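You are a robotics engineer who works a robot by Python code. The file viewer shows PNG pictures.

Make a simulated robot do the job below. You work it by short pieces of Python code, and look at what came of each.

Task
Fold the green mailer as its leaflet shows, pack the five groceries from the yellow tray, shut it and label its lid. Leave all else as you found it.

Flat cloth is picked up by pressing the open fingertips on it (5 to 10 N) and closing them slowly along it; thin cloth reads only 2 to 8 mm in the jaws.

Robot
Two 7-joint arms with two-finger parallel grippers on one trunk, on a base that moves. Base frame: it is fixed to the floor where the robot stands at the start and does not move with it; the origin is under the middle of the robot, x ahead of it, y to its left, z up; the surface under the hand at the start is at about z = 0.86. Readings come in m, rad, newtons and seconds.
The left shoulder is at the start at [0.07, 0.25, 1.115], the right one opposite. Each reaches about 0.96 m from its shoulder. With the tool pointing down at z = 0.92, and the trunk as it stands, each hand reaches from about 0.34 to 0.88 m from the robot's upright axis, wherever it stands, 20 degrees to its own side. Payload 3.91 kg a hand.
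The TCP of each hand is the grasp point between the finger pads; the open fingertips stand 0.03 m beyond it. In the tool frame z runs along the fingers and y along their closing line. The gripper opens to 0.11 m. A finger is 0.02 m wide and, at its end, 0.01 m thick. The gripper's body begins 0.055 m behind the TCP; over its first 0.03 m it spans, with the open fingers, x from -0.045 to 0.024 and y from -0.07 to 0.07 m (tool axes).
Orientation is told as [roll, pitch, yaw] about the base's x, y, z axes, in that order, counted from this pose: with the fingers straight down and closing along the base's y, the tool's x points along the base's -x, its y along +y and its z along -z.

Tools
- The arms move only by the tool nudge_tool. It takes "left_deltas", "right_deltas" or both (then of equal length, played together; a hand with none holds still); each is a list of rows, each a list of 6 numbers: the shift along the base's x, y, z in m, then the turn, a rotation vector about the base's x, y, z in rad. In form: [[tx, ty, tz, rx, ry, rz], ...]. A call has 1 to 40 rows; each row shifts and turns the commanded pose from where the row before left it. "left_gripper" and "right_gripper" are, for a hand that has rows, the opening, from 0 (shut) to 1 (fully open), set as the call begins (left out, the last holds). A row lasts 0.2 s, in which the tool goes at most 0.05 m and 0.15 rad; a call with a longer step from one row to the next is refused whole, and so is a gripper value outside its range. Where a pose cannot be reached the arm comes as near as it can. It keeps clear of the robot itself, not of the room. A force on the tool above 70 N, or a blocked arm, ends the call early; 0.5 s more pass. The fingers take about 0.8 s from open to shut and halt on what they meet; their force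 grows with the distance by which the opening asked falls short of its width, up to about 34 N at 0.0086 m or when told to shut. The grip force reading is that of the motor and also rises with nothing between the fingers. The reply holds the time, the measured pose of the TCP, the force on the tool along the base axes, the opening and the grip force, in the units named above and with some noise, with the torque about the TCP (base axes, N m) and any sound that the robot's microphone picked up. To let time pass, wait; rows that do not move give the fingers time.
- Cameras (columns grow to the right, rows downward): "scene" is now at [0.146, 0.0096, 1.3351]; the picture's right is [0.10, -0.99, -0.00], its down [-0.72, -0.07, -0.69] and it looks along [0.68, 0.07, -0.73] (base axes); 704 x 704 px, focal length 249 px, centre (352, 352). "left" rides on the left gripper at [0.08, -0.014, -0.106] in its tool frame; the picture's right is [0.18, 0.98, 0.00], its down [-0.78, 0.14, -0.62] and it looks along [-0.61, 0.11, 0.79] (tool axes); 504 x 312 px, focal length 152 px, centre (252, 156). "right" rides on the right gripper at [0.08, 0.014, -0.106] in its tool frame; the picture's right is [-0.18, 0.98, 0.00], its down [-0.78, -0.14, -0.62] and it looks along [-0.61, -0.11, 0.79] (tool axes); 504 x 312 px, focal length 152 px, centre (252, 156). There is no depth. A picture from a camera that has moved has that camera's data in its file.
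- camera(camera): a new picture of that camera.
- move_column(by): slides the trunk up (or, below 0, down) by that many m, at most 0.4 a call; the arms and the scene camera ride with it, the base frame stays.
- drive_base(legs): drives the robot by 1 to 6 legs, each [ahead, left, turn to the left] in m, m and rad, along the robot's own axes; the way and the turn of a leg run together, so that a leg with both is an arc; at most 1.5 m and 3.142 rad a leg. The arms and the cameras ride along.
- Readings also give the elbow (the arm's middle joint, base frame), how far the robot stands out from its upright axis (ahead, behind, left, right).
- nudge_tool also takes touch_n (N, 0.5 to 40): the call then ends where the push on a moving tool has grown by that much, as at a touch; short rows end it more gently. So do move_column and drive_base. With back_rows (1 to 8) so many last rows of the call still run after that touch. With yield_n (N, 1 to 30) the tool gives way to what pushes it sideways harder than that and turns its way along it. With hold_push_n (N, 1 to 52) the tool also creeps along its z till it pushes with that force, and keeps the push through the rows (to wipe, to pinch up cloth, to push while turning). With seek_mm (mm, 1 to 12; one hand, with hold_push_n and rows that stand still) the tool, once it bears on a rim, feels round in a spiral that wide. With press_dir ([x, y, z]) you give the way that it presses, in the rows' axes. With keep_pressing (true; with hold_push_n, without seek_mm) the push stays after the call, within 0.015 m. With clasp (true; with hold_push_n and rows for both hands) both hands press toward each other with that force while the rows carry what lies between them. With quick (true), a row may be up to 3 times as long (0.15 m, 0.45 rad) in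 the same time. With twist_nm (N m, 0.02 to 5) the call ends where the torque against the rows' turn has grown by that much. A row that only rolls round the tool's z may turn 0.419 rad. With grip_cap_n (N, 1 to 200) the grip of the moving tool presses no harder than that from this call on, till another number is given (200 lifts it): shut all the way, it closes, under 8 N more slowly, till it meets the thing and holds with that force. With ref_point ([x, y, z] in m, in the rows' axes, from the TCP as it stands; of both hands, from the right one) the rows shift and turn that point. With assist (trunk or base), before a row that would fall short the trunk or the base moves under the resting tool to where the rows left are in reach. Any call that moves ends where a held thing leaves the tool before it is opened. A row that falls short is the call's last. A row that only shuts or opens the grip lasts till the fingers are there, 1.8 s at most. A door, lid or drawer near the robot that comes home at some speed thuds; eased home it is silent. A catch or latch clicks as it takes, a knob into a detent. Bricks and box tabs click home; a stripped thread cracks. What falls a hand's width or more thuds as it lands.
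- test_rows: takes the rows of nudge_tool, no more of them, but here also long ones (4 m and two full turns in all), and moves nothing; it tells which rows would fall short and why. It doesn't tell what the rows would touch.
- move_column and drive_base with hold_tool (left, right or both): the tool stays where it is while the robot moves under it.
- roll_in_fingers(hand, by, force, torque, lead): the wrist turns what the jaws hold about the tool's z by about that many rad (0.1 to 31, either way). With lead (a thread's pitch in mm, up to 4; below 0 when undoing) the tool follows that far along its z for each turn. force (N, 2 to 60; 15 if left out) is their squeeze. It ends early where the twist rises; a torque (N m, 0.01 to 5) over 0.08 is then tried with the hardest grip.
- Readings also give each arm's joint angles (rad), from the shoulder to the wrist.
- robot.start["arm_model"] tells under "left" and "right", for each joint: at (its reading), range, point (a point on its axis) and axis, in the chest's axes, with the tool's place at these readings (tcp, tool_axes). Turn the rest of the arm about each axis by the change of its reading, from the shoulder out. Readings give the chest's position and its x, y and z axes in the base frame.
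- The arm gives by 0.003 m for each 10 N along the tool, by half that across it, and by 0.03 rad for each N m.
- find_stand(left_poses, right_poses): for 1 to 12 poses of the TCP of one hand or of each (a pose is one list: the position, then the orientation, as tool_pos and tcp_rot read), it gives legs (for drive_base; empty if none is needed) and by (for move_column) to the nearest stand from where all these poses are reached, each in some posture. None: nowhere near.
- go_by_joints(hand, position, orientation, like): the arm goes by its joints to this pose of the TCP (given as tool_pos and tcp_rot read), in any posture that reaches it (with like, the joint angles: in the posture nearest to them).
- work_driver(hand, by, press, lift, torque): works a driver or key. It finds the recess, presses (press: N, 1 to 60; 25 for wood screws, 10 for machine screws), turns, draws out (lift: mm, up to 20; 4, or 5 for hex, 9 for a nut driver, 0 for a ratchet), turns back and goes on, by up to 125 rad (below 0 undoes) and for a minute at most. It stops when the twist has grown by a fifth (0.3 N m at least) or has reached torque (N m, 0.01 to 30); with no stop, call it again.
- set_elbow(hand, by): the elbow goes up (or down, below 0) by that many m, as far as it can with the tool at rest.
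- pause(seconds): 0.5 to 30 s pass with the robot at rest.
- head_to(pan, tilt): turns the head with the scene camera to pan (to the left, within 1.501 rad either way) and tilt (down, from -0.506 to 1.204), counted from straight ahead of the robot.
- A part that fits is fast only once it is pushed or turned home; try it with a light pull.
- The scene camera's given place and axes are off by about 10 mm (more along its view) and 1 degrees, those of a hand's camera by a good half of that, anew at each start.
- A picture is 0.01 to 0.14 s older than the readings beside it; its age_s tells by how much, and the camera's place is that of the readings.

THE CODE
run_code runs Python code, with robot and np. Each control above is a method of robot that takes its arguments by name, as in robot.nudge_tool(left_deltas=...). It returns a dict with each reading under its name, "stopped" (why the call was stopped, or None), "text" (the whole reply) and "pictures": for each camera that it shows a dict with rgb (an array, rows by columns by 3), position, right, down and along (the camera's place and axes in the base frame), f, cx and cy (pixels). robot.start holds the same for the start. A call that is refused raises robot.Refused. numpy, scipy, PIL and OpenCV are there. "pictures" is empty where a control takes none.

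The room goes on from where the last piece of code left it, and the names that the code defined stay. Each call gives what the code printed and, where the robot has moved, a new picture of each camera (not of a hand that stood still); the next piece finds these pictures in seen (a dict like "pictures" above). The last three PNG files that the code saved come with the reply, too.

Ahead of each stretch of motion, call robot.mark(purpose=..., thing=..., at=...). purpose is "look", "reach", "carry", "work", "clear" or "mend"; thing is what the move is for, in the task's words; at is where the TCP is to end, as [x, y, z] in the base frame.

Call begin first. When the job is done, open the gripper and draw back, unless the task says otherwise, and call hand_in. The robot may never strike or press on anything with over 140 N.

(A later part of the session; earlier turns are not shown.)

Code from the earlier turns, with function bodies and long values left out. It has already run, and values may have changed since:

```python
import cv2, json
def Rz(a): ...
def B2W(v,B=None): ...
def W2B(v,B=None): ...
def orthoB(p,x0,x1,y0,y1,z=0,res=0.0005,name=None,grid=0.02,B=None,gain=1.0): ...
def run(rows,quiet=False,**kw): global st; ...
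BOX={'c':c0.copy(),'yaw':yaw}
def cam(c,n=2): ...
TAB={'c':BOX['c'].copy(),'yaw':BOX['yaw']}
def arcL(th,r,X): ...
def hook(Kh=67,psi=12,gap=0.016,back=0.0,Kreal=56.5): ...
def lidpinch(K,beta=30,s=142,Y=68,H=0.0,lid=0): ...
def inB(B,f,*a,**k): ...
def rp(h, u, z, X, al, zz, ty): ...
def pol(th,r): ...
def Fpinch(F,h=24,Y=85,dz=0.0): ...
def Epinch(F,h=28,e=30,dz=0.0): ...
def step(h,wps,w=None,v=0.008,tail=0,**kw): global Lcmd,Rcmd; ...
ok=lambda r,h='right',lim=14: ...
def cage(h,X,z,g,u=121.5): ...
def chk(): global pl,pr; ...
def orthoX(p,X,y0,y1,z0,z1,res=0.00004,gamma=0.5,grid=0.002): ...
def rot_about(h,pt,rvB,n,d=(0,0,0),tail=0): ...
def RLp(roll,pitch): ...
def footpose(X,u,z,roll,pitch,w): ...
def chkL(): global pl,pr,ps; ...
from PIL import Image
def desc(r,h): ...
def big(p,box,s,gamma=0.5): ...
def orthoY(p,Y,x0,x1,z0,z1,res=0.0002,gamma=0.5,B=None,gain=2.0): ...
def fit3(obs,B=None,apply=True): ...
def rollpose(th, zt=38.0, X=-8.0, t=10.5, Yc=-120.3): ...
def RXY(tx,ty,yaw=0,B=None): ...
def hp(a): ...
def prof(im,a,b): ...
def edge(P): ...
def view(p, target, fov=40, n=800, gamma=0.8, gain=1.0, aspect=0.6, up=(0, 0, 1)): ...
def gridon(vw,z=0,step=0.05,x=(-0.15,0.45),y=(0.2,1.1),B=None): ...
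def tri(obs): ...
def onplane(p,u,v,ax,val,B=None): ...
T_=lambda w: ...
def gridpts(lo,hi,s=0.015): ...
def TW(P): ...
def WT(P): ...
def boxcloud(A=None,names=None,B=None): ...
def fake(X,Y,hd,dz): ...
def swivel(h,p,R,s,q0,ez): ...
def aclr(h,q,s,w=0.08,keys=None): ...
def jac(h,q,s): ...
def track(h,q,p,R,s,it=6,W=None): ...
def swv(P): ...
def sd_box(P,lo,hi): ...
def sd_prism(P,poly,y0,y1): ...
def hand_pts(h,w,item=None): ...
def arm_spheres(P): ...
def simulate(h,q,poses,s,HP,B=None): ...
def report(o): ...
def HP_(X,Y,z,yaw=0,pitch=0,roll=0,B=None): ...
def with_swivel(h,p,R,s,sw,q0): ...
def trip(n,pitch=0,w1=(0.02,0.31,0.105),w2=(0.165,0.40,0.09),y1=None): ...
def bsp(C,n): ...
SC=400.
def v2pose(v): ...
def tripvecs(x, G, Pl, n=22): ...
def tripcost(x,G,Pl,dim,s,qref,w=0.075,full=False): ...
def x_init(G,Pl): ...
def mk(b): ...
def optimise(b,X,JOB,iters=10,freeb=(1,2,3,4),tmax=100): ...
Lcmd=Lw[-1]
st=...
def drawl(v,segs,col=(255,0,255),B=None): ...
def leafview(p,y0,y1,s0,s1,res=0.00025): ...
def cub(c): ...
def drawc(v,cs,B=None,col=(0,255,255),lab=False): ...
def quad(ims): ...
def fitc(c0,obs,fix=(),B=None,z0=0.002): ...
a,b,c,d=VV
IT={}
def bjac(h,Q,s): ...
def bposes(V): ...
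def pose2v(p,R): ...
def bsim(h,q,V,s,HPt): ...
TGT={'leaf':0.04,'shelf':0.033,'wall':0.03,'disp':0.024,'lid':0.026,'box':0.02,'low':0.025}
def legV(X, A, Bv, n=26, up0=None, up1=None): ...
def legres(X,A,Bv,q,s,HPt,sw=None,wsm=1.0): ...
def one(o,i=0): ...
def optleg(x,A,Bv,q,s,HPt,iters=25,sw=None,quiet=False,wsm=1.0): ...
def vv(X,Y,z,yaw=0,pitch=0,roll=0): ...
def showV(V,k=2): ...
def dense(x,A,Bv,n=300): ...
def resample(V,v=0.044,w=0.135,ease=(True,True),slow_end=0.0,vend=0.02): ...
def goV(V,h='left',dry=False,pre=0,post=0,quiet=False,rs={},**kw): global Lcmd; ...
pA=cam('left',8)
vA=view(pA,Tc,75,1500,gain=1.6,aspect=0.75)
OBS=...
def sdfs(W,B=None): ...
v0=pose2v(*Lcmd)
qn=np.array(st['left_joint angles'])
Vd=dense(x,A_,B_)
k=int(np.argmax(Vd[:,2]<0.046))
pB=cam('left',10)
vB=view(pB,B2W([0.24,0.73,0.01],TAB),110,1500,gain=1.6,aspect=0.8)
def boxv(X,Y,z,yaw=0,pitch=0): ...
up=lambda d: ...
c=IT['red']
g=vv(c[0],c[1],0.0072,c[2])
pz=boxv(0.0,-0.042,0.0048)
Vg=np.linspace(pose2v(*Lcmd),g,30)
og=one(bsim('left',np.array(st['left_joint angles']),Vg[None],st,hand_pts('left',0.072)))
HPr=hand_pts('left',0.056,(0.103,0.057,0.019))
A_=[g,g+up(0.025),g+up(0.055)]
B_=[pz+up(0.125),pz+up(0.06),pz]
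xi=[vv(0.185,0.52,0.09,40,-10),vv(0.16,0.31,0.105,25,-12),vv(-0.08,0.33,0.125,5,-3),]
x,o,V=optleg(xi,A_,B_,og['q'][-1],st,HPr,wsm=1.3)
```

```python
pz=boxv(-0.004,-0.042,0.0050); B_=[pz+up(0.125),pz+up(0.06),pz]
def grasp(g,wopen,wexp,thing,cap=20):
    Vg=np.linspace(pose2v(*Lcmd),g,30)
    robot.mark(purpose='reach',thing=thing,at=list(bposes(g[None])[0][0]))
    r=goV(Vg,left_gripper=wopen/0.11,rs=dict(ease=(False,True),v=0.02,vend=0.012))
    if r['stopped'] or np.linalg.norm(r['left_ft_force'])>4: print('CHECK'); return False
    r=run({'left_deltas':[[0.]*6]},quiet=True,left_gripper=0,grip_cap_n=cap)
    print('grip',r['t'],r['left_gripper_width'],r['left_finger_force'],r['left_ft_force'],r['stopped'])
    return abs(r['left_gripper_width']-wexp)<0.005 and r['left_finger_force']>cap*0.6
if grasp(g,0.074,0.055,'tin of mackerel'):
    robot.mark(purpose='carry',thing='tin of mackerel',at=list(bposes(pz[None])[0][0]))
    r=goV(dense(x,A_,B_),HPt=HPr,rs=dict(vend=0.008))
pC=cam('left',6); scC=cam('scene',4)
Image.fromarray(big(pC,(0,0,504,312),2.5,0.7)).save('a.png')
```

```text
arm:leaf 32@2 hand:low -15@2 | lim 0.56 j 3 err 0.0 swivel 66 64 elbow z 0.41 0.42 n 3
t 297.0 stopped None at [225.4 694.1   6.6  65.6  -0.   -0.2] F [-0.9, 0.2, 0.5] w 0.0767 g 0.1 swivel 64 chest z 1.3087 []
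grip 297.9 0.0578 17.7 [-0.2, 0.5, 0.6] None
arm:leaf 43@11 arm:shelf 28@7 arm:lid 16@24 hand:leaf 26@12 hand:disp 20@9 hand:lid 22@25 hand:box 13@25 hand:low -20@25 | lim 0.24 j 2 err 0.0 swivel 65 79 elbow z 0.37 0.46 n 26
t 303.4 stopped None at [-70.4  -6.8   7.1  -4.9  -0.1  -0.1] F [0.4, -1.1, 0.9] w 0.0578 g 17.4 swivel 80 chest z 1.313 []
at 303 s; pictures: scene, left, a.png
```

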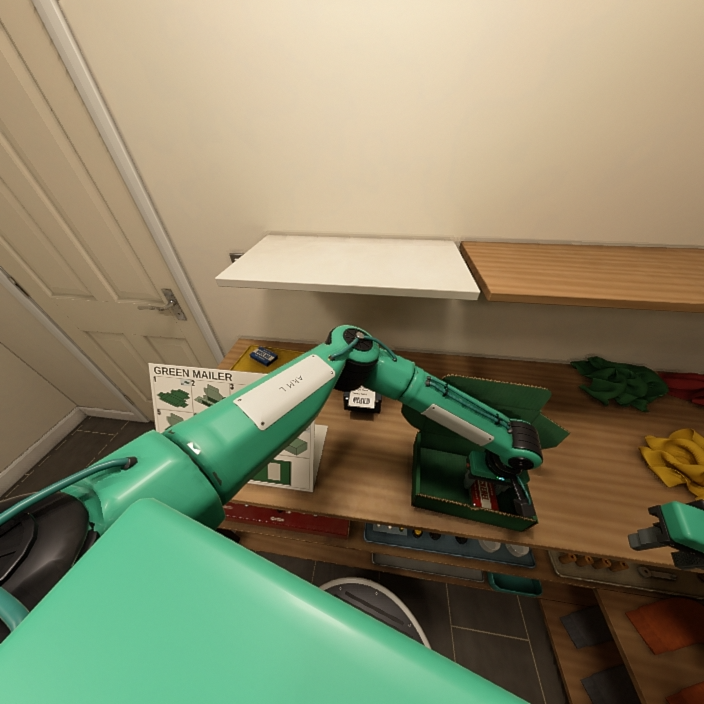

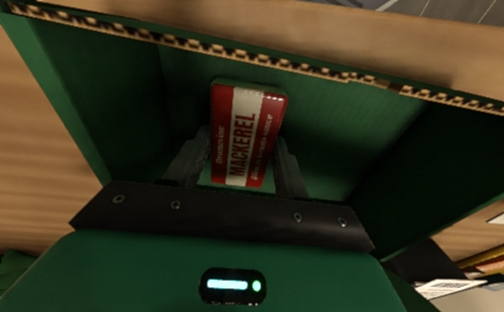

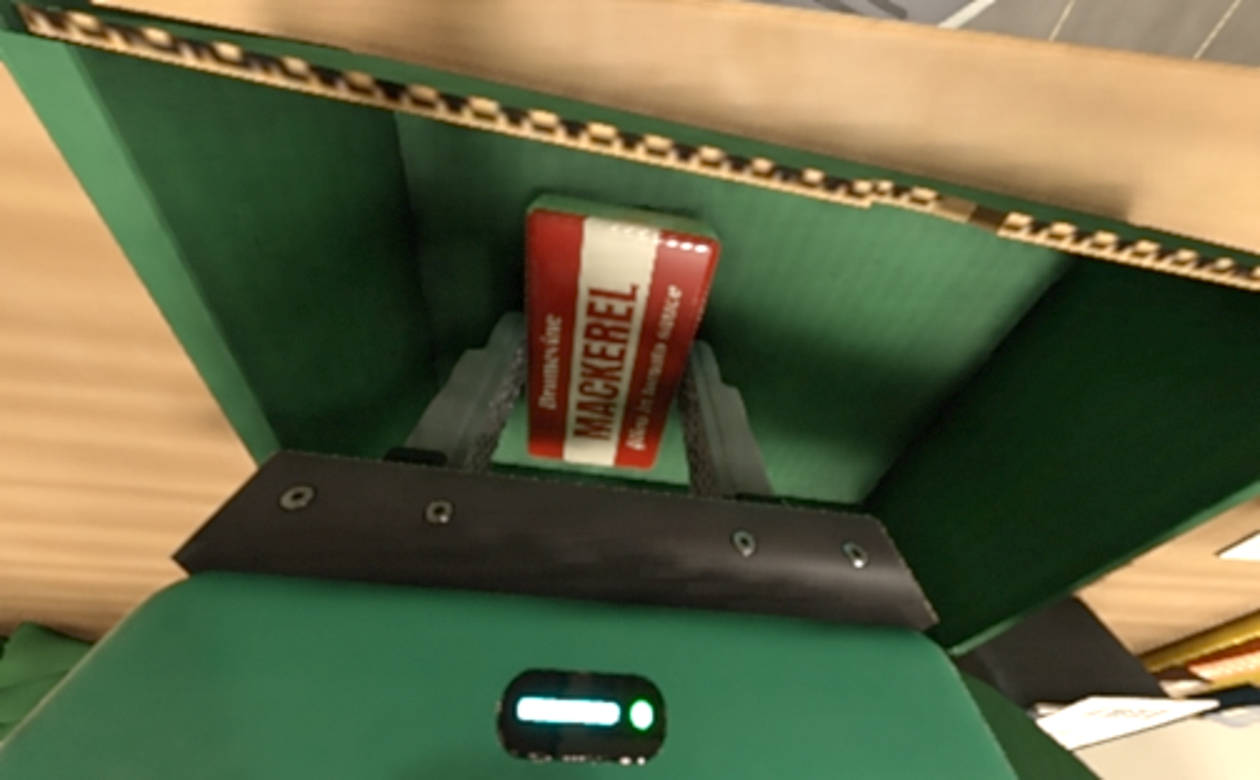

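```python
def orthoT(p,x0,x1,y0,y1,z,res=0.0003,gain=1.8): return orthoB(p,x0,x1,y0,y1,z=z,res=res,grid=0.02,B=TAB,gain=gain)
def polyT(im,P,x1,y1,res,col):
    pts=np.array([[(y1-p[1])/res,(x1-p[0])/res] for p in P]); cv2.polylines(im,[np.int32(pts*16)],True,col,1,cv2.LINE_AA,4)
def fingers(X,Y,yw,w):
    return [np.array([[-.01,s*w/2,0],[.01,s*w/2,0],[.01,s*(w/2+.01),0],[-.01,s*(w/2+.01),0]])@Rz(np.radians(yw)).T+[X,Y,0] for s in(-1,1)]
print('rim height', T_(tri([(vA,262,560),(vB,378,640)])))
for u,v in [(600,1062),(700,1015),(850,935),(1000,862),(1150,785),(1300,706)]: print('crest',onplane(vA,u,v,2,0.012).round(4),onplane(vA,u,v,2,0.016).round(4))
im=orthoT(pA,0.07,0.40,0.48,0.70,0.013)
for n in('orange','brown'):
    c=IT[n]; polyT(im,cub(c)[:4],0.40,0.70,0.0003,(0,255,255))
    for P in fingers(*c[:3],c[4]+0.008): polyT(im,P,0.40,0.70,0.0003,(255,0,255))
im2=orthoT(pB,0.07,0.40,0.64,0.88,0.013)
for n in('green','blue'):
    c=IT[n]; polyT(im2,cub(c)[:4],0.40,0.88,0.0003,(0,255,255))
    for P in fingers(*c[:3],c[4]+0.010): polyT(im2,P,0.40,0.88,0.0003,(255,0,255))
Image.fromarray(np.hstack([im2,im])).save('t.png')
```

```text
rim height [ 0.105  0.783 -0.004]
crest [0.1192 0.5334 0.012 ] [0.1184 0.5312 0.016 ]
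crest [0.14   0.5308 0.012 ] [0.1388 0.5286 0.016 ]
crest [0.1762 0.5282 0.012 ] [0.1742 0.5261 0.016 ]
crest [0.2172 0.5238 0.012 ] [0.2143 0.5218 0.016 ]
crest [0.2661 0.5195 0.012 ] [0.2621 0.5176 0.016 ]
crest [0.3253 0.5149 0.012 ] [0.32   0.5131 0.016 ]
at 303 s; pictures: t.png
```

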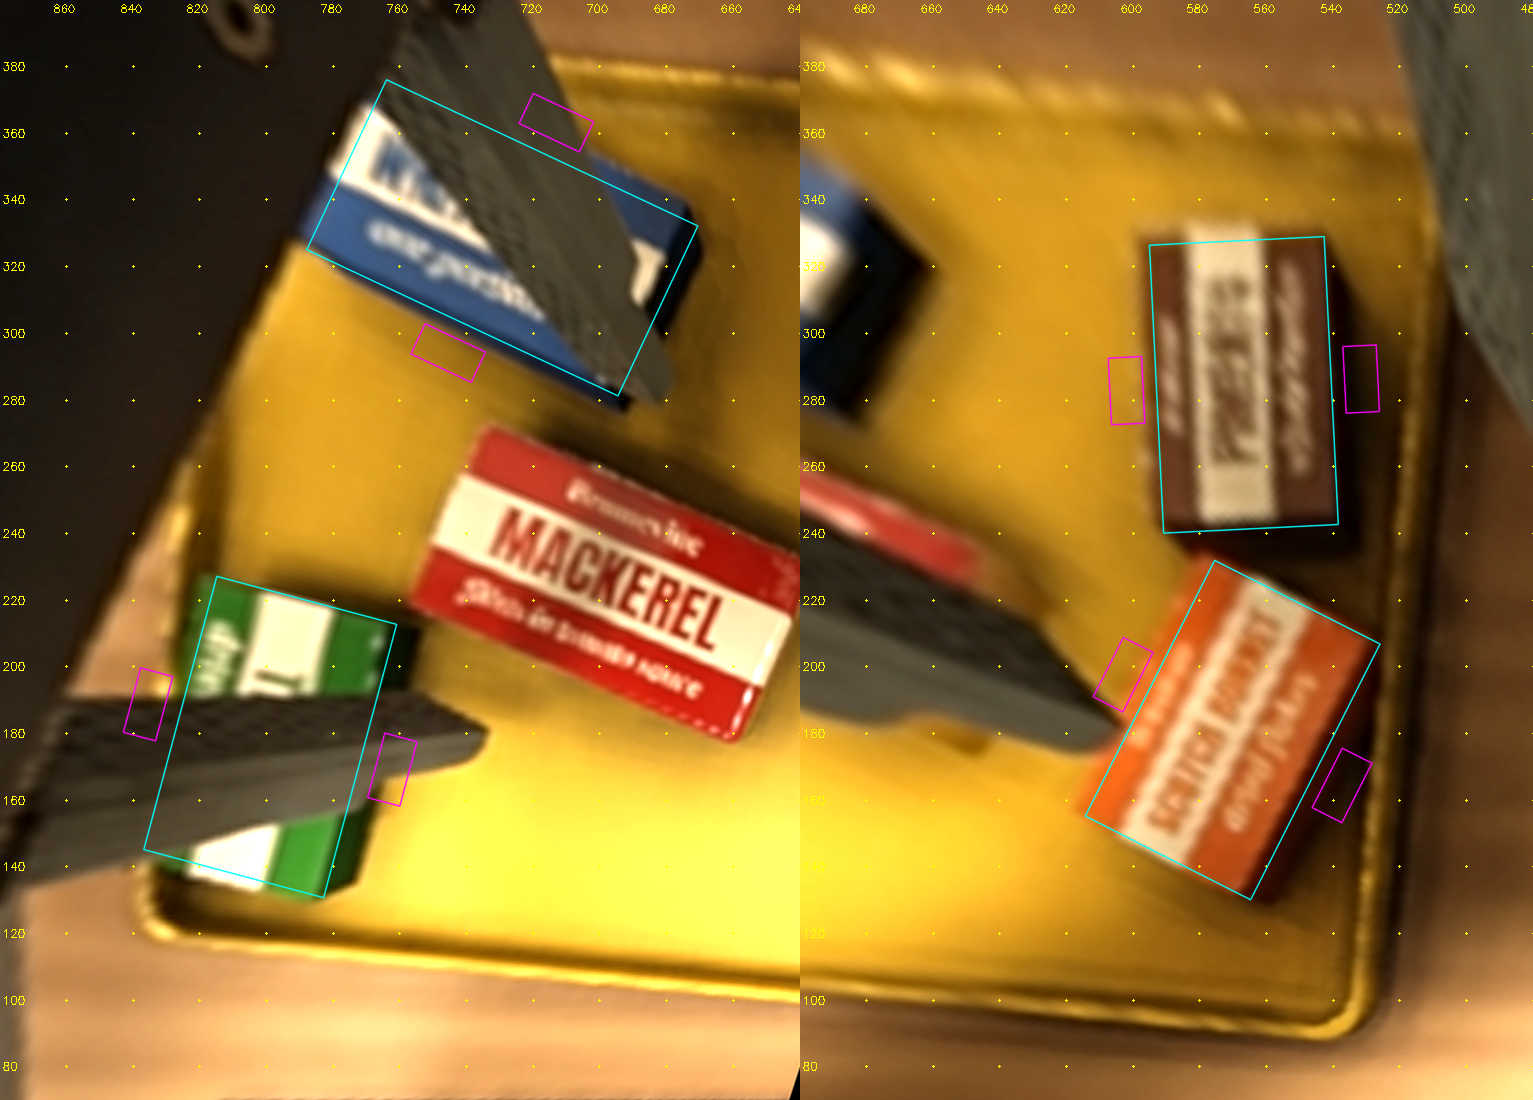

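```python
XRET={'red':x.copy()}
def rev(x): return np.array(x).reshape(-1,6)[::-1].copy()
def seed(y0,y1,p0=0,p1=0,go=True):
    # control points of the plain route, with yaw and pitch blended from the box (0) to the tray (1)
    P=[(-0.142,0.307,0.097,0.2),(0.125,0.306,0.092,0.5),(0.14,0.47,0.09,0.75)]
    X=np.array([vv(a,b,c,y0+(y1-y0)*f,p0+(p1-p0)*f) for a,b,c,f in P]); return X if go else X[::-1]
def plan_trip(g,pl,dim,w,wsm=1.3):
    v0=pose2v(*Lcmd); qn=np.array(st['left_joint angles']); top=lambda v:v+up(0.125-v[2])
    A1=[v0,v0+up(0.05),top(v0)]; B1=[g+up(0.06),g+up(0.028),g]
    x1,o1,V1=optleg(seed(v0[3]*SC,g[3]*SC,v0[4]*SC,g[4]*SC),A1,B1,qn,st,hand_pts('left',w),wsm=wsm); showV(V1)
    A2=[g,g+up(0.025),g+up(0.055)]; B2=[top(pl),pl+up(0.05),pl]
    x2,o2,V2=optleg(seed(pl[3]*SC,g[3]*SC,pl[4]*SC,g[4]*SC,False),A2,B2,o1['q'][-1],st,hand_pts('left',dim[1],dim),wsm=wsm); showV(V2)
    return (x1,A1,B1),(x2,A2,B2)
c=IT['brown']; PL={}
for pit in (0,-10):
    print('pitch',pit)
    PL[pit]=plan_trip(vv(c[0],c[1]+0.002,0.0072+0.01*np.sin(np.radians(-pit)),c[2],pit),boxv(-0.006,0.042,0.0045+0.01*np.sin(np.radians(-pit)),0,pit),(0.087,0.053,0.013),0.064)
```

```text
pitch 0
cost 14.5 len 0.9 arm:leaf 35@25 arm:shelf 24@21 arm:lid 17@0 hand:leaf 28@12 hand:disp 20@15 hand:lid 22@0 hand:box 13@0 hand:low -17@0 | lim 0.26 j 2 err 0.0 swivel 81 72 elbow z 0.37 0.45 n 26
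[[-72, -6, 5, -5, 0, 0], [-74, 0, 67, -5, 0, 0], [-83, 39, 110, -3, 2, -1], [-103, 132, 137, 1, 6, -3], [-96, 232, 147, 6, 10, -5], [-27, 283, 139, 9, 12, -8], [66, 309, 119, 10, 12, -10], [125, 360, 94, 9, 10, -12], [155, 433, 71, 7, 7, -13], [196, 498, 61, 5, 4, -10], [245, 541, 59, 4, 2, -5], [276, 563, 50, 3, 0, -1], [284, 569, 25, 3, 0, 0]]
cost 7.7 len 0.8 arm:leaf 29@25 arm:shelf 25@4 arm:lid 25@24 hand:leaf 29@13 hand:disp 20@10 hand:lid 24@25 hand:box 13@25 hand:low -21@25 | lim 0.31 j 4 err 0.0 swivel 72 83 elbow z 0.36 0.44 n 26
[[285, 569, 7, 3, 0, 0], [282, 567, 36, 3, 0, 0], [265, 553, 53, 4, 0, -1], [223, 517, 60, 6, -1, -3], [177, 460, 68, 9, -1, -5], [146, 390, 88, 10, -1, -5], [110, 329, 110, 9, 0, -4], [37, 302, 118, 7, -1, -4], [-46, 283, 116, 3, -2, -5], [-84, 226, 116, 0, -2, -4], [-80, 145, 112, -3, -1, -2], [-70, 93, 88, -5, 0, 0], [-67, 78, 38, -5, 0, 0]]
pitch -10
cost 13.3 len 0.89 arm:leaf 41@25 arm:shelf 25@21 arm:lid 17@0 hand:leaf 28@15 hand:disp 20@15 hand:lid 22@0 hand:box 13@0 hand:low -17@0 | lim 0.26 j 2 err 0.0 swivel 81 68 elbow z 0.37 0.46 n 26
[[-72, -6, 5, -5, 0, 0], [-73, 0, 67, -5, 0, 0], [-82, 39, 108, -4, 1, -1], [-99, 133, 131, -1, 3, -2], [-88, 235, 135, 2, 4, -4], [-14, 290, 126, 7, 4, -5], [83, 317, 108, 11, 3, -6], [140, 363, 91, 12, 0, -7], [166, 429, 78, 11, -4, -7], [202, 491, 71, 9, -7, -6], [248, 538, 65, 5, -9, -3], [277, 562, 52, 3, -10, -1], [284, 569, 27, 3, -10, 0]]
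cost 5.5 len 0.79 arm:leaf 38@25 arm:shelf 27@4 arm:lid 51@24 hand:leaf 29@13 hand:disp 21@10 hand:lid 29@16 hand:box 9@25 hand:low -26@25 | lim 0.3 j 4 err 0.0 swivel 68 81 elbow z 0.37 0.46 n 26
[[285, 569, 9, 3, -10, 0], [283, 568, 38, 3, -10, 0], [269, 559, 55, 4, -10, 1], [236, 535, 63, 6, -11, 2], [195, 490, 71, 9, -12, 3], [160, 423, 90, 10, -11, 5], [117, 356, 112, 10, -11, 5], [45, 320, 120, 8, -11, 4], [-31, 292, 119, 4, -11, 2], [-71, 228, 119, 0, -11, 1], [-73, 145, 113, -3, -11, 0], [-68, 93, 89, -5, -10, 0], [-67, 78, 39, -5, -10, 0]]
at 303 s; pictures: none, as the robot has not moved
```

```python
def go_hover(leg,w,zh,thing):
    Vd=dense(*leg); k=len(Vd)-1-int(np.argmax(Vd[::-1,2]>zh))
    robot.mark(purpose='reach',thing=thing,at=list(bposes(Vd[-1:])[0][0]))
    return goV(Vd[:k+1],pre=1,left_gripper=w/0.11,HPt=hand_pts('left',w))
def hoverpic(names,g,w,box=None):
    p=cam('left',10); x0,x1,y0,y1=box or (g[0]-0.1,g[0]+0.1,g[1]-0.1,g[1]+0.1); res=0.00024
    im=orthoT(p,x0,x1,y0,y1,0.0165,res=res)
    for n in names: polyT(im,cub(IT[n])[:4],x1,y1,res,(0,255,255))
    for P in fingers(g[0],g[1],g[3]*SC,w): polyT(im,P,x1,y1,res,(255,0,255))
    Image.fromarray(im).save('t.png'); return p
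go,ret=PL[-10]
r=go_hover(go,0.065,0.040,'brown pack (grocery)')
g=go[2][-1]
pD=hoverpic(['brown','orange'],g,0.065,(0.12,0.38,0.48,0.68))
```

```text
arm:leaf 56@11 arm:shelf 25@19 arm:lid 17@0 hand:leaf 25@15 hand:disp 18@15 hand:lid 18@9 hand:box 23@0 hand:low 3@0 | lim 0.27 j 2 err 0.0 swivel 80 70 elbow z 0.38 0.46 n 22
t 308.7 stopped None at [283.2 567.9  40.9   3.   -9.8  -0.3] F [0.2, 0.2, 0.5] w 0.0642 g 0.0 swivel 71 chest z 1.3115 []
at 309 s; pictures: scene, left, t.png
```

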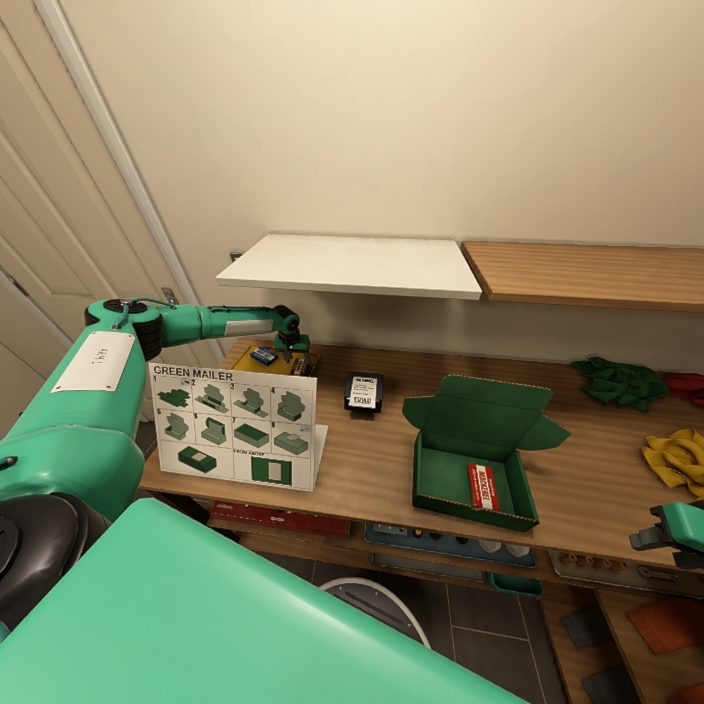

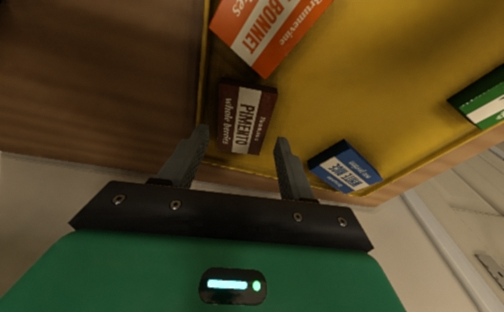

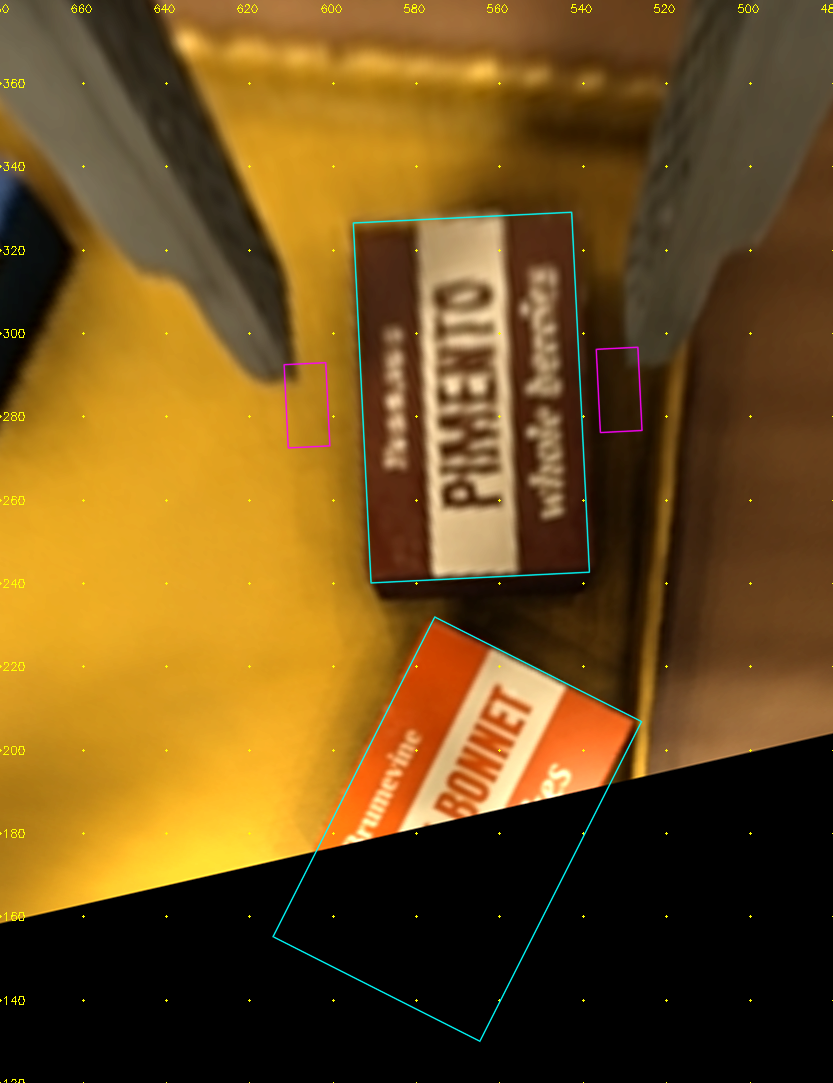

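```python
def carry(ret,dim,thing):
    robot.mark(purpose='carry',thing=thing,at=list(bposes(ret[2][-1][None])[0][0]))
    return goV(dense(*ret),HPt=hand_pts('left',dim[1],dim),rs=dict(vend=0.008))
ret[2][-1][2]-=0.0012
if grasp(g,0.065,0.0525,'brown pack (grocery)',cap=15):
    r=carry(ret,(0.087,0.053,0.013),'brown pack (grocery)')
pC=cam('left',6)
Image.fromarray(big(pC,(0,0,504,312),2.5,0.7)).save('a.png')
```

```text
arm:leaf 39@2 arm:shelf 44@0 hand:low -15@2 | lim 0.63 j 3 err 0.0 swivel 70 69 elbow z 0.4 0.41 n 3
t 310.1 stopped None at [285.1 568.3  10.    3.   -9.9  -0.3] F [0.3, 0.0, 0.1] w 0.0642 g 0.0 swivel 69 chest z 1.3142 []
grip 311.2 0.0535 12.7 [0.2, 0.0, -0.3] None
arm:leaf 35@21 arm:shelf 28@1 arm:lid 52@18 hand:leaf 25@5 hand:disp 19@6 hand:lid 29@11 hand:box 8@21 hand:low -27@21 | lim 0.31 j 4 err 0.0 swivel 70 82 elbow z 0.36 0.46 n 22
t 315.9 stopped None at [-66.2  78.    9.   -5.2 -10.1  -0.1] F [0.6, 0.3, 7.4] w 0.0535 g 12.9 swivel 82 chest z 1.3108 []
at 316 s; pictures: scene, left, a.png
```

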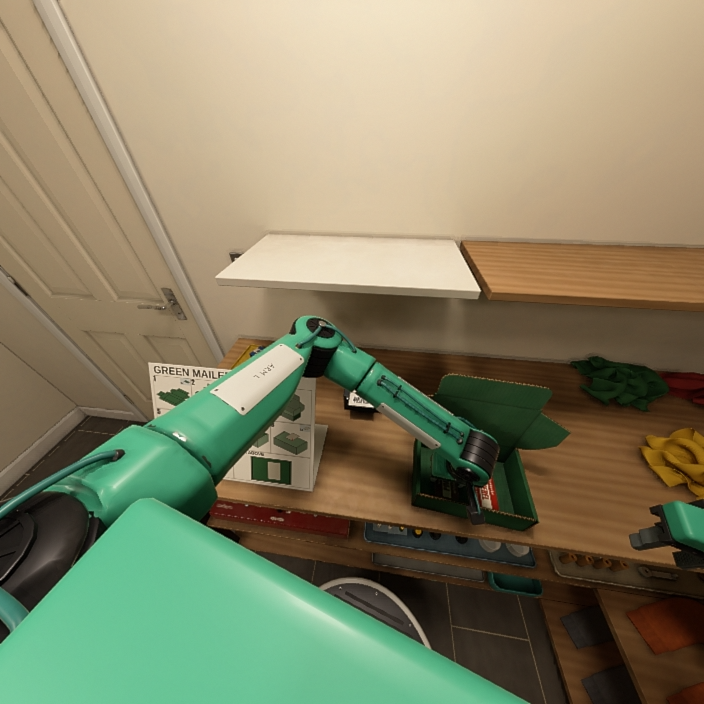

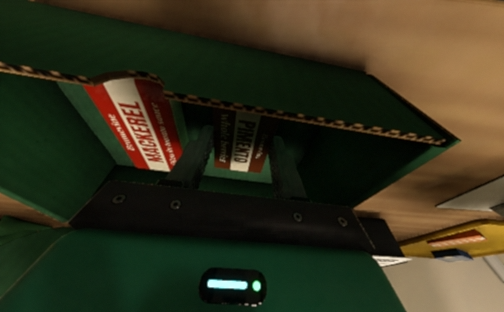

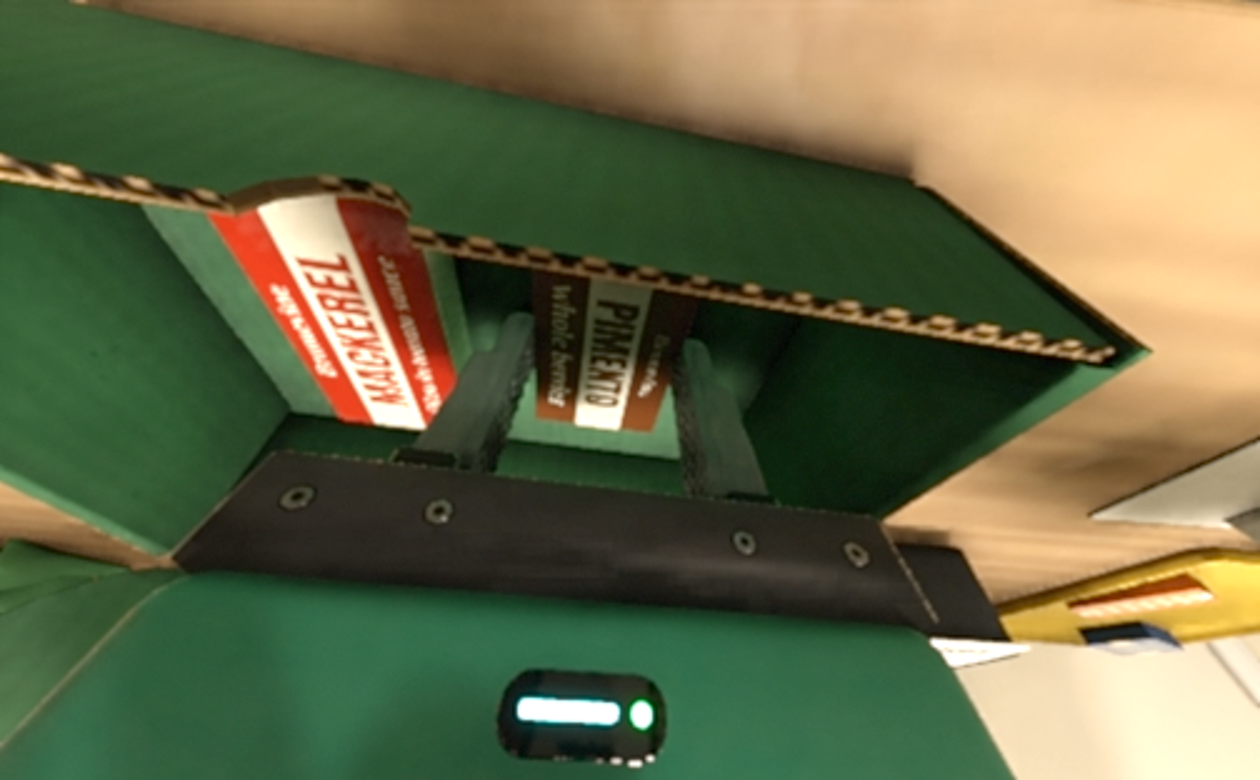

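```python
c=IT['blue']; PL={}
for pit in (-15,):
    dz=0.01*np.sin(np.radians(-pit))
    PL[pit]=plan_trip(vv(c[0],c[1],0.0062+dz,c[2],pit),boxv(-0.006,-0.042,0.0242+dz,0,pit),(0.104,0.057,0.016),0.072)
```

```text
cost 8.9 len 0.93 arm:leaf 28@25 arm:shelf 28@19 arm:lid 51@1 hand:leaf 28@13 hand:wall 27@25 hand:disp 21@15 hand:lid 28@11 hand:box 8@0 hand:low -19@0 | lim 0.29 j 4 err 0.0 swivel 82 66 elbow z 0.36 0.45 n 26
[[-67, 78, 5, -5, -10, 0], [-67, 82, 66, -5, -10, 0], [-71, 110, 105, -3, -11, 0], [-76, 178, 122, 3, -12, -1], [-63, 253, 124, 10, -14, -1], [-8, 297, 119, 17, -15, 0], [68, 328, 110, 23, -16, 0], [133, 383, 96, 30, -16, -1], [186, 468, 80, 39, -15, -3], [240, 569, 71, 49, -15, -3], [291, 661, 65, 58, -15, -1], [321, 715, 52, 63, -15, 0], [328, 729, 27, 65, -15, 0]]
cost 10.1 len 0.99 arm:leaf 28@0 arm:shelf 27@6 arm:lid 45@25 hand:leaf 28@12 hand:wall 27@0 hand:disp 21@10 hand:lid 29@14 hand:box 17@24 hand:low -30@0 | lim 0.24 j 2 err 0.0 swivel 66 81 elbow z 0.37 0.47 n 26
[[329, 729, 9, 65, -15, 0], [326, 725, 38, 64, -15, 0], [306, 690, 57, 61, -15, -1], [258, 605, 68, 54, -15, -2], [202, 499, 81, 44, -15, -3], [162, 411, 103, 35, -15, -2], [120, 352, 124, 26, -15, 0], [49, 318, 126, 17, -16, 0], [-31, 278, 117, 8, -16, -1], [-73, 191, 114, 1, -16, -1], [-79, 82, 113, -3, -16, -1], [-75, 13, 98, -5, -15, 0], [-74, -5, 58, -5, -15, 0]]
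at 316 s; pictures: none, as the robot has not moved
```

```python
go,ret=PL[-15]; g=go[2][-1]
o=goV(dense(*go),dry=True); print('swd',np.linalg.norm(o['P'][:,5]-o['P'][:,1],axis=1).max())
r=go_hover(go,0.072,0.045,'blue pack (grocery)')
print('elbow',WT(np.array(st['left_elbow'])).round(3))
pE=hoverpic(['blue','green'],g,0.072,(0.10,0.42,0.64,0.90))
```

```text
arm:leaf 28@22 arm:shelf 28@17 arm:lid 52@0 hand:leaf 27@11 hand:wall 27@22 hand:disp 21@12 hand:lid 25@7 hand:box 14@1 hand:low -16@22 | lim 0.29 j 4 err 0.1 swivel 82 65 elbow z 0.37 0.45 n 23
{'left_deltas': 23} every row is in reach
swd 0.7401361752590423
arm:leaf 36@12 arm:shelf 28@18 arm:lid 52@0 hand:leaf 21@11 hand:wall 31@22 hand:disp 23@12 hand:lid 24@7 hand:box 17@1 hand:low 1@0 | lim 0.29 j 4 err 0.0 swivel 82 67 elbow z 0.37 0.45 n 23
t 321.9 stopped None at [326.5 723.6  47.   64.1 -15.   -0.2] F [-0.2, 0.7, 0.9] w 0.0718 g 0.0 swivel 69 chest z 1.3137 []
elbow [-0.044  0.719  0.401]
at 322 s; pictures: scene, left, t.png
```

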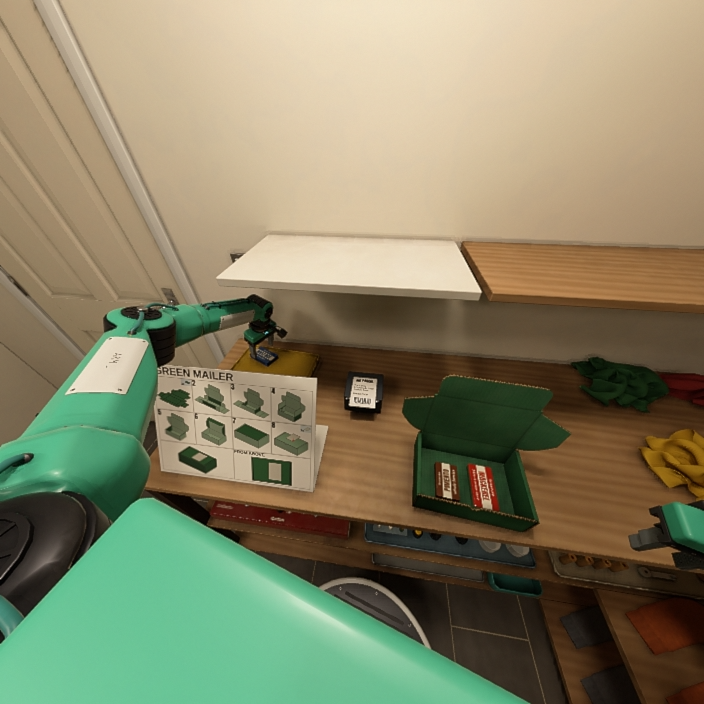

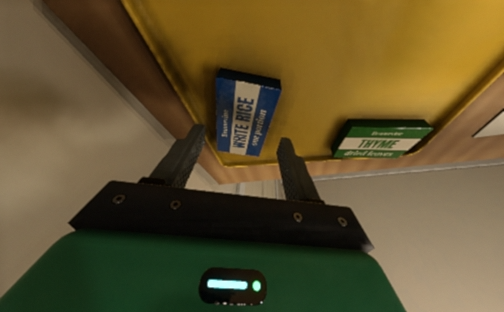

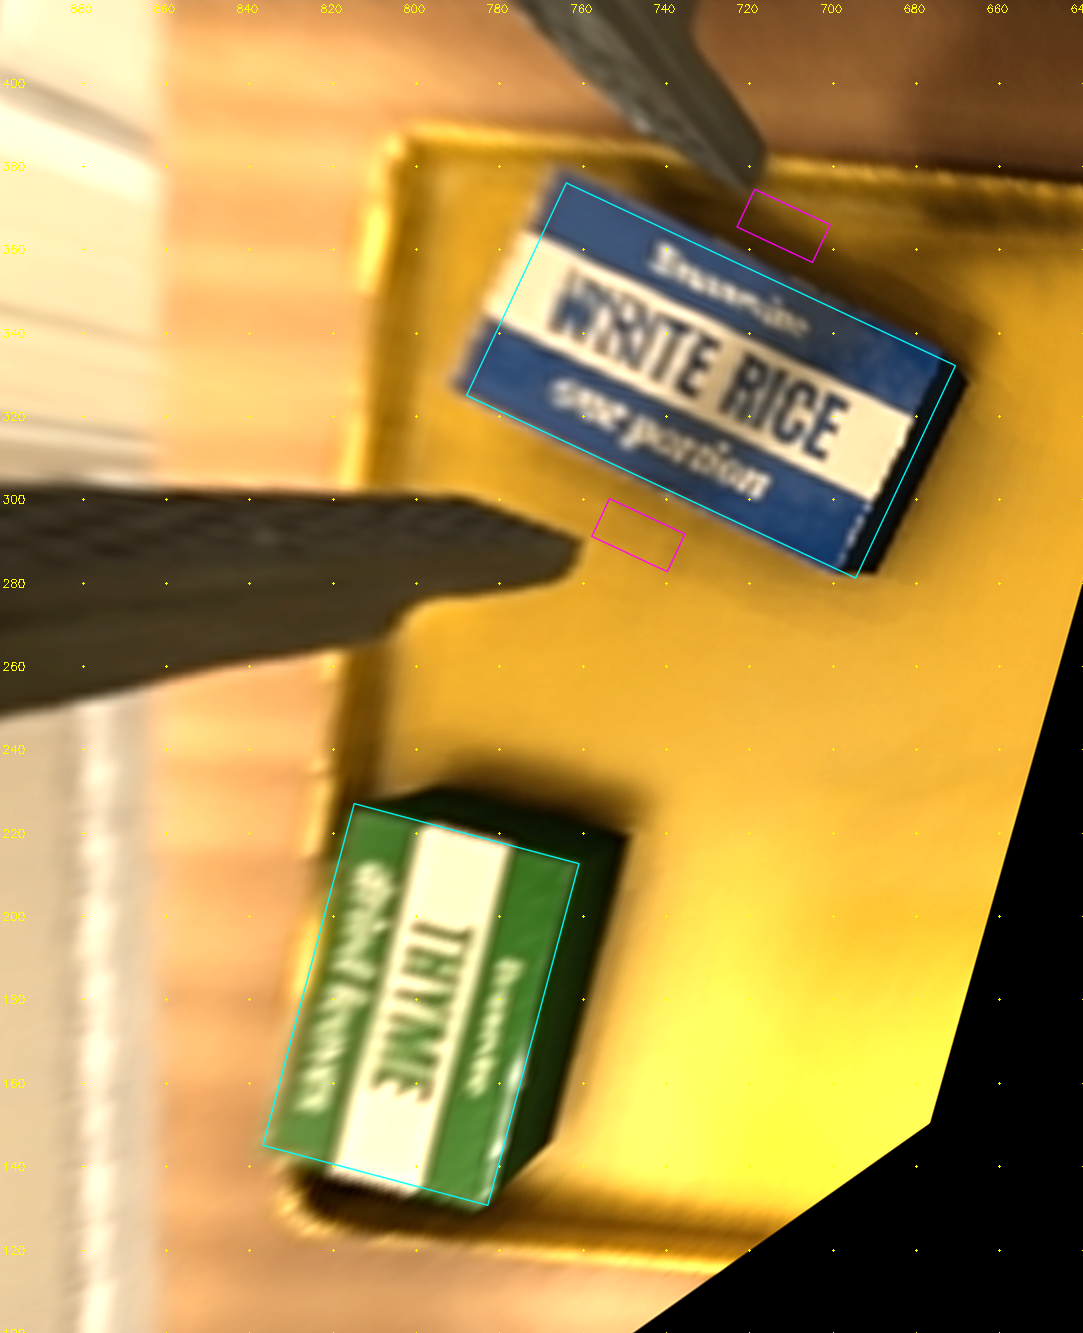

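```python
g=g+vv(-0.008*np.cos(np.radians(64.8)),-0.008*np.sin(np.radians(64.8)),0)
pl=boxv(-0.016,-0.042,0.0242+0.0026,0,-15); top=lambda v:v+up(0.125-v[2])
ret=(ret[0],[g,g+up(0.025),g+up(0.055)],[top(pl),pl+up(0.05),pl])
og=one(bsim('left',np.array(st['left_joint angles']),np.linspace(pose2v(*Lcmd),g,10)[None],st,hand_pts('left',0.072))); report(og)
HPb=hand_pts('left',0.057,(0.126,0.057,0.016))
x2,o2,V2=optleg(ret[0],ret[1],ret[2],og['q'][-1],st,HPb,wsm=1.3); showV(V2); ret=(x2,ret[1],ret[2])
if og['c']['arm:leaf'].min()>0.018 and grasp(g,0.072,0.0565,'blue pack (grocery)',cap=15):
    r=carry(ret,(0.126,0.057,0.016),'blue pack (grocery)')
pC=cam('left',6)
Image.fromarray(big(pC,(0,0,504,312),2.5,0.7)).save('a.png')
```

```text
arm:leaf 27@9 arm:shelf 50@0 hand:wall 30@9 hand:low -16@9 | lim 0.68 j 4 err 0.0 swivel 69 68 elbow z 0.37 0.4 n 10
cost 13.4 len 1.01 arm:leaf 27@0 arm:shelf 29@6 arm:lid 51@25 hand:leaf 29@11 hand:wall 30@0 hand:disp 21@10 hand:lid 28@17 hand:box -1@25 hand:low -32@0 | lim 0.23 j 2 err 0.0 swivel 68 81 elbow z 0.37 0.48 n 26
[[325, 722, 9, 65, -15, 0], [323, 718, 38, 64, -15, 0], [305, 690, 58, 62, -15, -1], [261, 620, 70, 55, -14, -2], [207, 524, 83, 47, -13, -2], [164, 428, 103, 39, -12, -2], [117, 354, 130, 32, -12, 0], [47, 314, 159, 26, -12, 0], [-29, 276, 178, 19, -12, 0], [-73, 192, 171, 10, -13, 0], [-84, 83, 141, 1, -14, 0], [-84, 14, 105, -4, -15, 0], [-84, -4, 59, -5, -15, 0]]
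arm:leaf 27@2 arm:shelf 55@0 hand:wall 30@2 hand:low -16@2 | lim 0.68 j 4 err 0.0 swivel 68 68 elbow z 0.37 0.39 n 3
t 322.9 stopped None at [326.2 722.5   8.6  64.7 -15.   -0.2] F [0.5, -0.2, 0.0] w 0.0718 g 0.0 swivel 68 chest z 1.3137 []
grip 324.3 0.0577 13.0 [1.8, 0.1, -0.3] None
arm:leaf 39@0 arm:shelf 30@4 arm:lid 50@26 hand:leaf 23@10 hand:wall 31@0 hand:disp 19@8 hand:lid 25@16 hand:box -1@26 hand:low -14@26 | lim 0.23 j 2 err 0.1 swivel 69 82 elbow z 0.37 0.47 n 27
t 330.0 stopped None at [-84.1  -6.   31.2  -5.4 -15.2   0.1] F [2.5, -0.2, 8.0] w 0.0577 g 12.7 swivel 80 chest z 1.3084 []
at 330 s; pictures: scene, left, a.png
```

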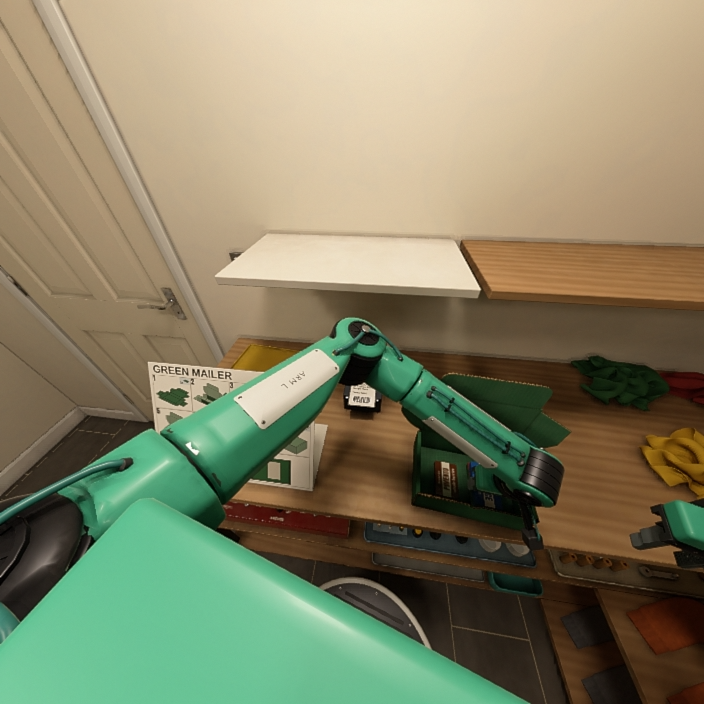

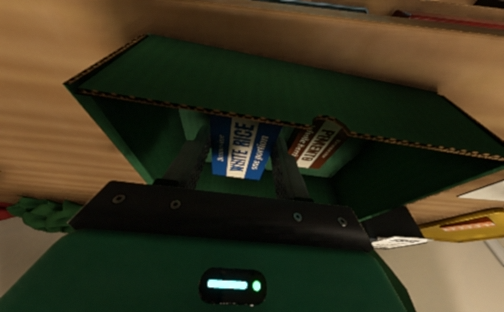

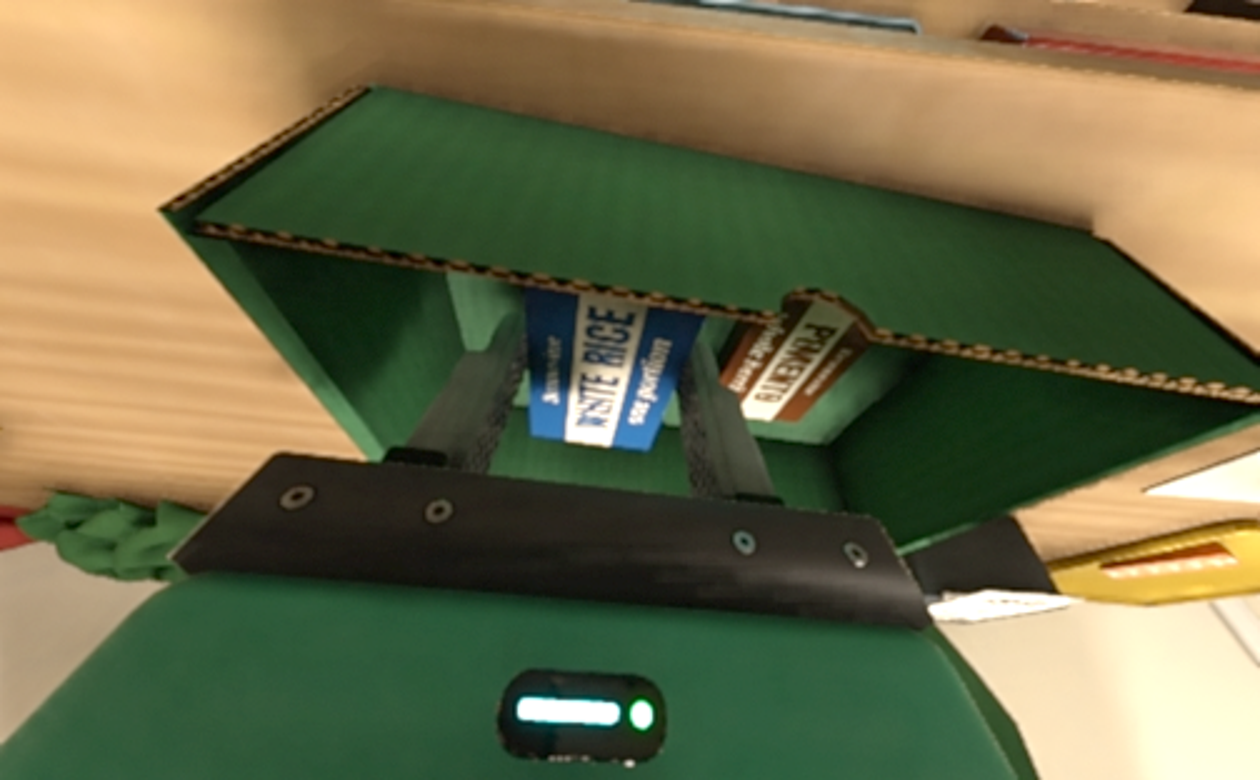

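```python
c=IT['orange']; PL={}
TGT.update(leaf=0.028)
for pit in (0,12):
    dz=0.01*np.sin(np.radians(abs(pit))); print(pit)
    PL[pit]=plan_trip(vv(c[0],c[1],0.0062+dz,c[2]+90,pit),boxv(-0.014,0.042,0.0185+dz,90,pit),(0.057,0.087,0.014),0.098,wsm=1.6)
```

```text
0
cost 11.0 len 0.79 arm:leaf 25@25 arm:shelf 32@17 arm:lid 50@0 hand:leaf 27@11 hand:disp 21@13 hand:lid 29@9 hand:box 6@0 hand:low -16@25 | lim 0.23 j 2 err 0.0 swivel 80 68 elbow z 0.38 0.45 n 26
[[-84, -5, 27, -5, -15, 0], [-84, 1, 82, -5, -15, 0], [-86, 39, 105, -3, -15, -1], [-87, 130, 104, 2, -15, -2], [-68, 232, 93, 8, -14, -3], [-11, 292, 87, 15, -12, -3], [62, 323, 87, 23, -9, -2], [114, 364, 89, 30, -7, -2], [141, 421, 88, 39, -5, -1], [159, 482, 82, 48, -3, -1], [172, 534, 69, 57, -1, 0], [179, 562, 51, 62, 0, 0], [181, 570, 24, 63, 0, 0]]
cost 139.7 len 0.76 arm:leaf 14@25 arm:shelf 29@10 arm:lid 32@24 hand:leaf 27@12 hand:disp 20@12 hand:lid 17@22 hand:box 3@24 hand:low -19@0 | lim -0.33 j 7 err 0.0 swivel 68 88 elbow z 0.34 0.46 n 26
[[181, 570, 6, 63, 0, 0], [180, 568, 36, 63, 0, 0], [172, 555, 58, 59, 0, 0], [154, 520, 76, 50, -1, 1], [135, 468, 89, 39, -2, 2], [125, 407, 95, 32, -3, 3], [98, 355, 95, 24, -4, 4], [21, 325, 90, 9, -5, 4], [-69, 297, 88, 1, -6, 4], [-107, 231, 97, 19, -5, 3], [-96, 147, 105, 54, -2, 1], [-79, 94, 93, 78, -1, 0], [-75, 79, 51, 85, 0, 0]]
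12
cost 11.8 len 0.79 arm:leaf 23@25 arm:shelf 30@17 arm:lid 50@0 hand:leaf 27@13 hand:disp 21@13 hand:lid 29@10 hand:box 6@0 hand:low -16@25 | lim 0.23 j 2 err 0.0 swivel 80 69 elbow z 0.38 0.45 n 26
[[-84, -5, 27, -5, -15, 0], [-84, 1, 82, -5, -15, 0], [-87, 39, 105, -3, -15, -1], [-89, 130, 104, 2, -14, -2], [-72, 231, 93, 9, -13, -4], [-15, 290, 87, 16, -10, -3], [57, 321, 87, 23, -6, -2], [106, 363, 88, 31, -2, -1], [133, 420, 88, 39, 1, -1], [152, 481, 82, 48, 5, 0], [169, 533, 71, 57, 9, 0], [178, 562, 53, 62, 11, 0], [181, 570, 26, 63, 12, 0]]
cost 149.2 len 0.8 arm:leaf 8@25 arm:shelf 28@11 arm:lid 36@25 hand:leaf 24@11 hand:disp 21@10 hand:lid 16@22 hand:box 3@24 hand:low -23@0 | lim -0.35 j 7 err 0.0 swivel 69 87 elbow z 0.35 0.45 n 26
[[181, 570, 8, 63, 12, 0], [180, 569, 38, 63, 12, 0], [170, 562, 59, 60, 10, 1], [148, 540, 76, 53, 6, 2], [124, 495, 89, 46, 2, 4], [111, 419, 96, 42, -1, 6], [80, 346, 97, 35, -2, 8], [-3, 319, 95, 21, -2, 9], [-97, 306, 93, 11, 0, 10], [-130, 246, 100, 26, 3, 7], [-106, 155, 107, 57, 8, 3], [-82, 95, 94, 79, 11, 1], [-75, 79, 53, 85, 12, 0]]
at 330 s; pictures: none, as the robot has not moved
```

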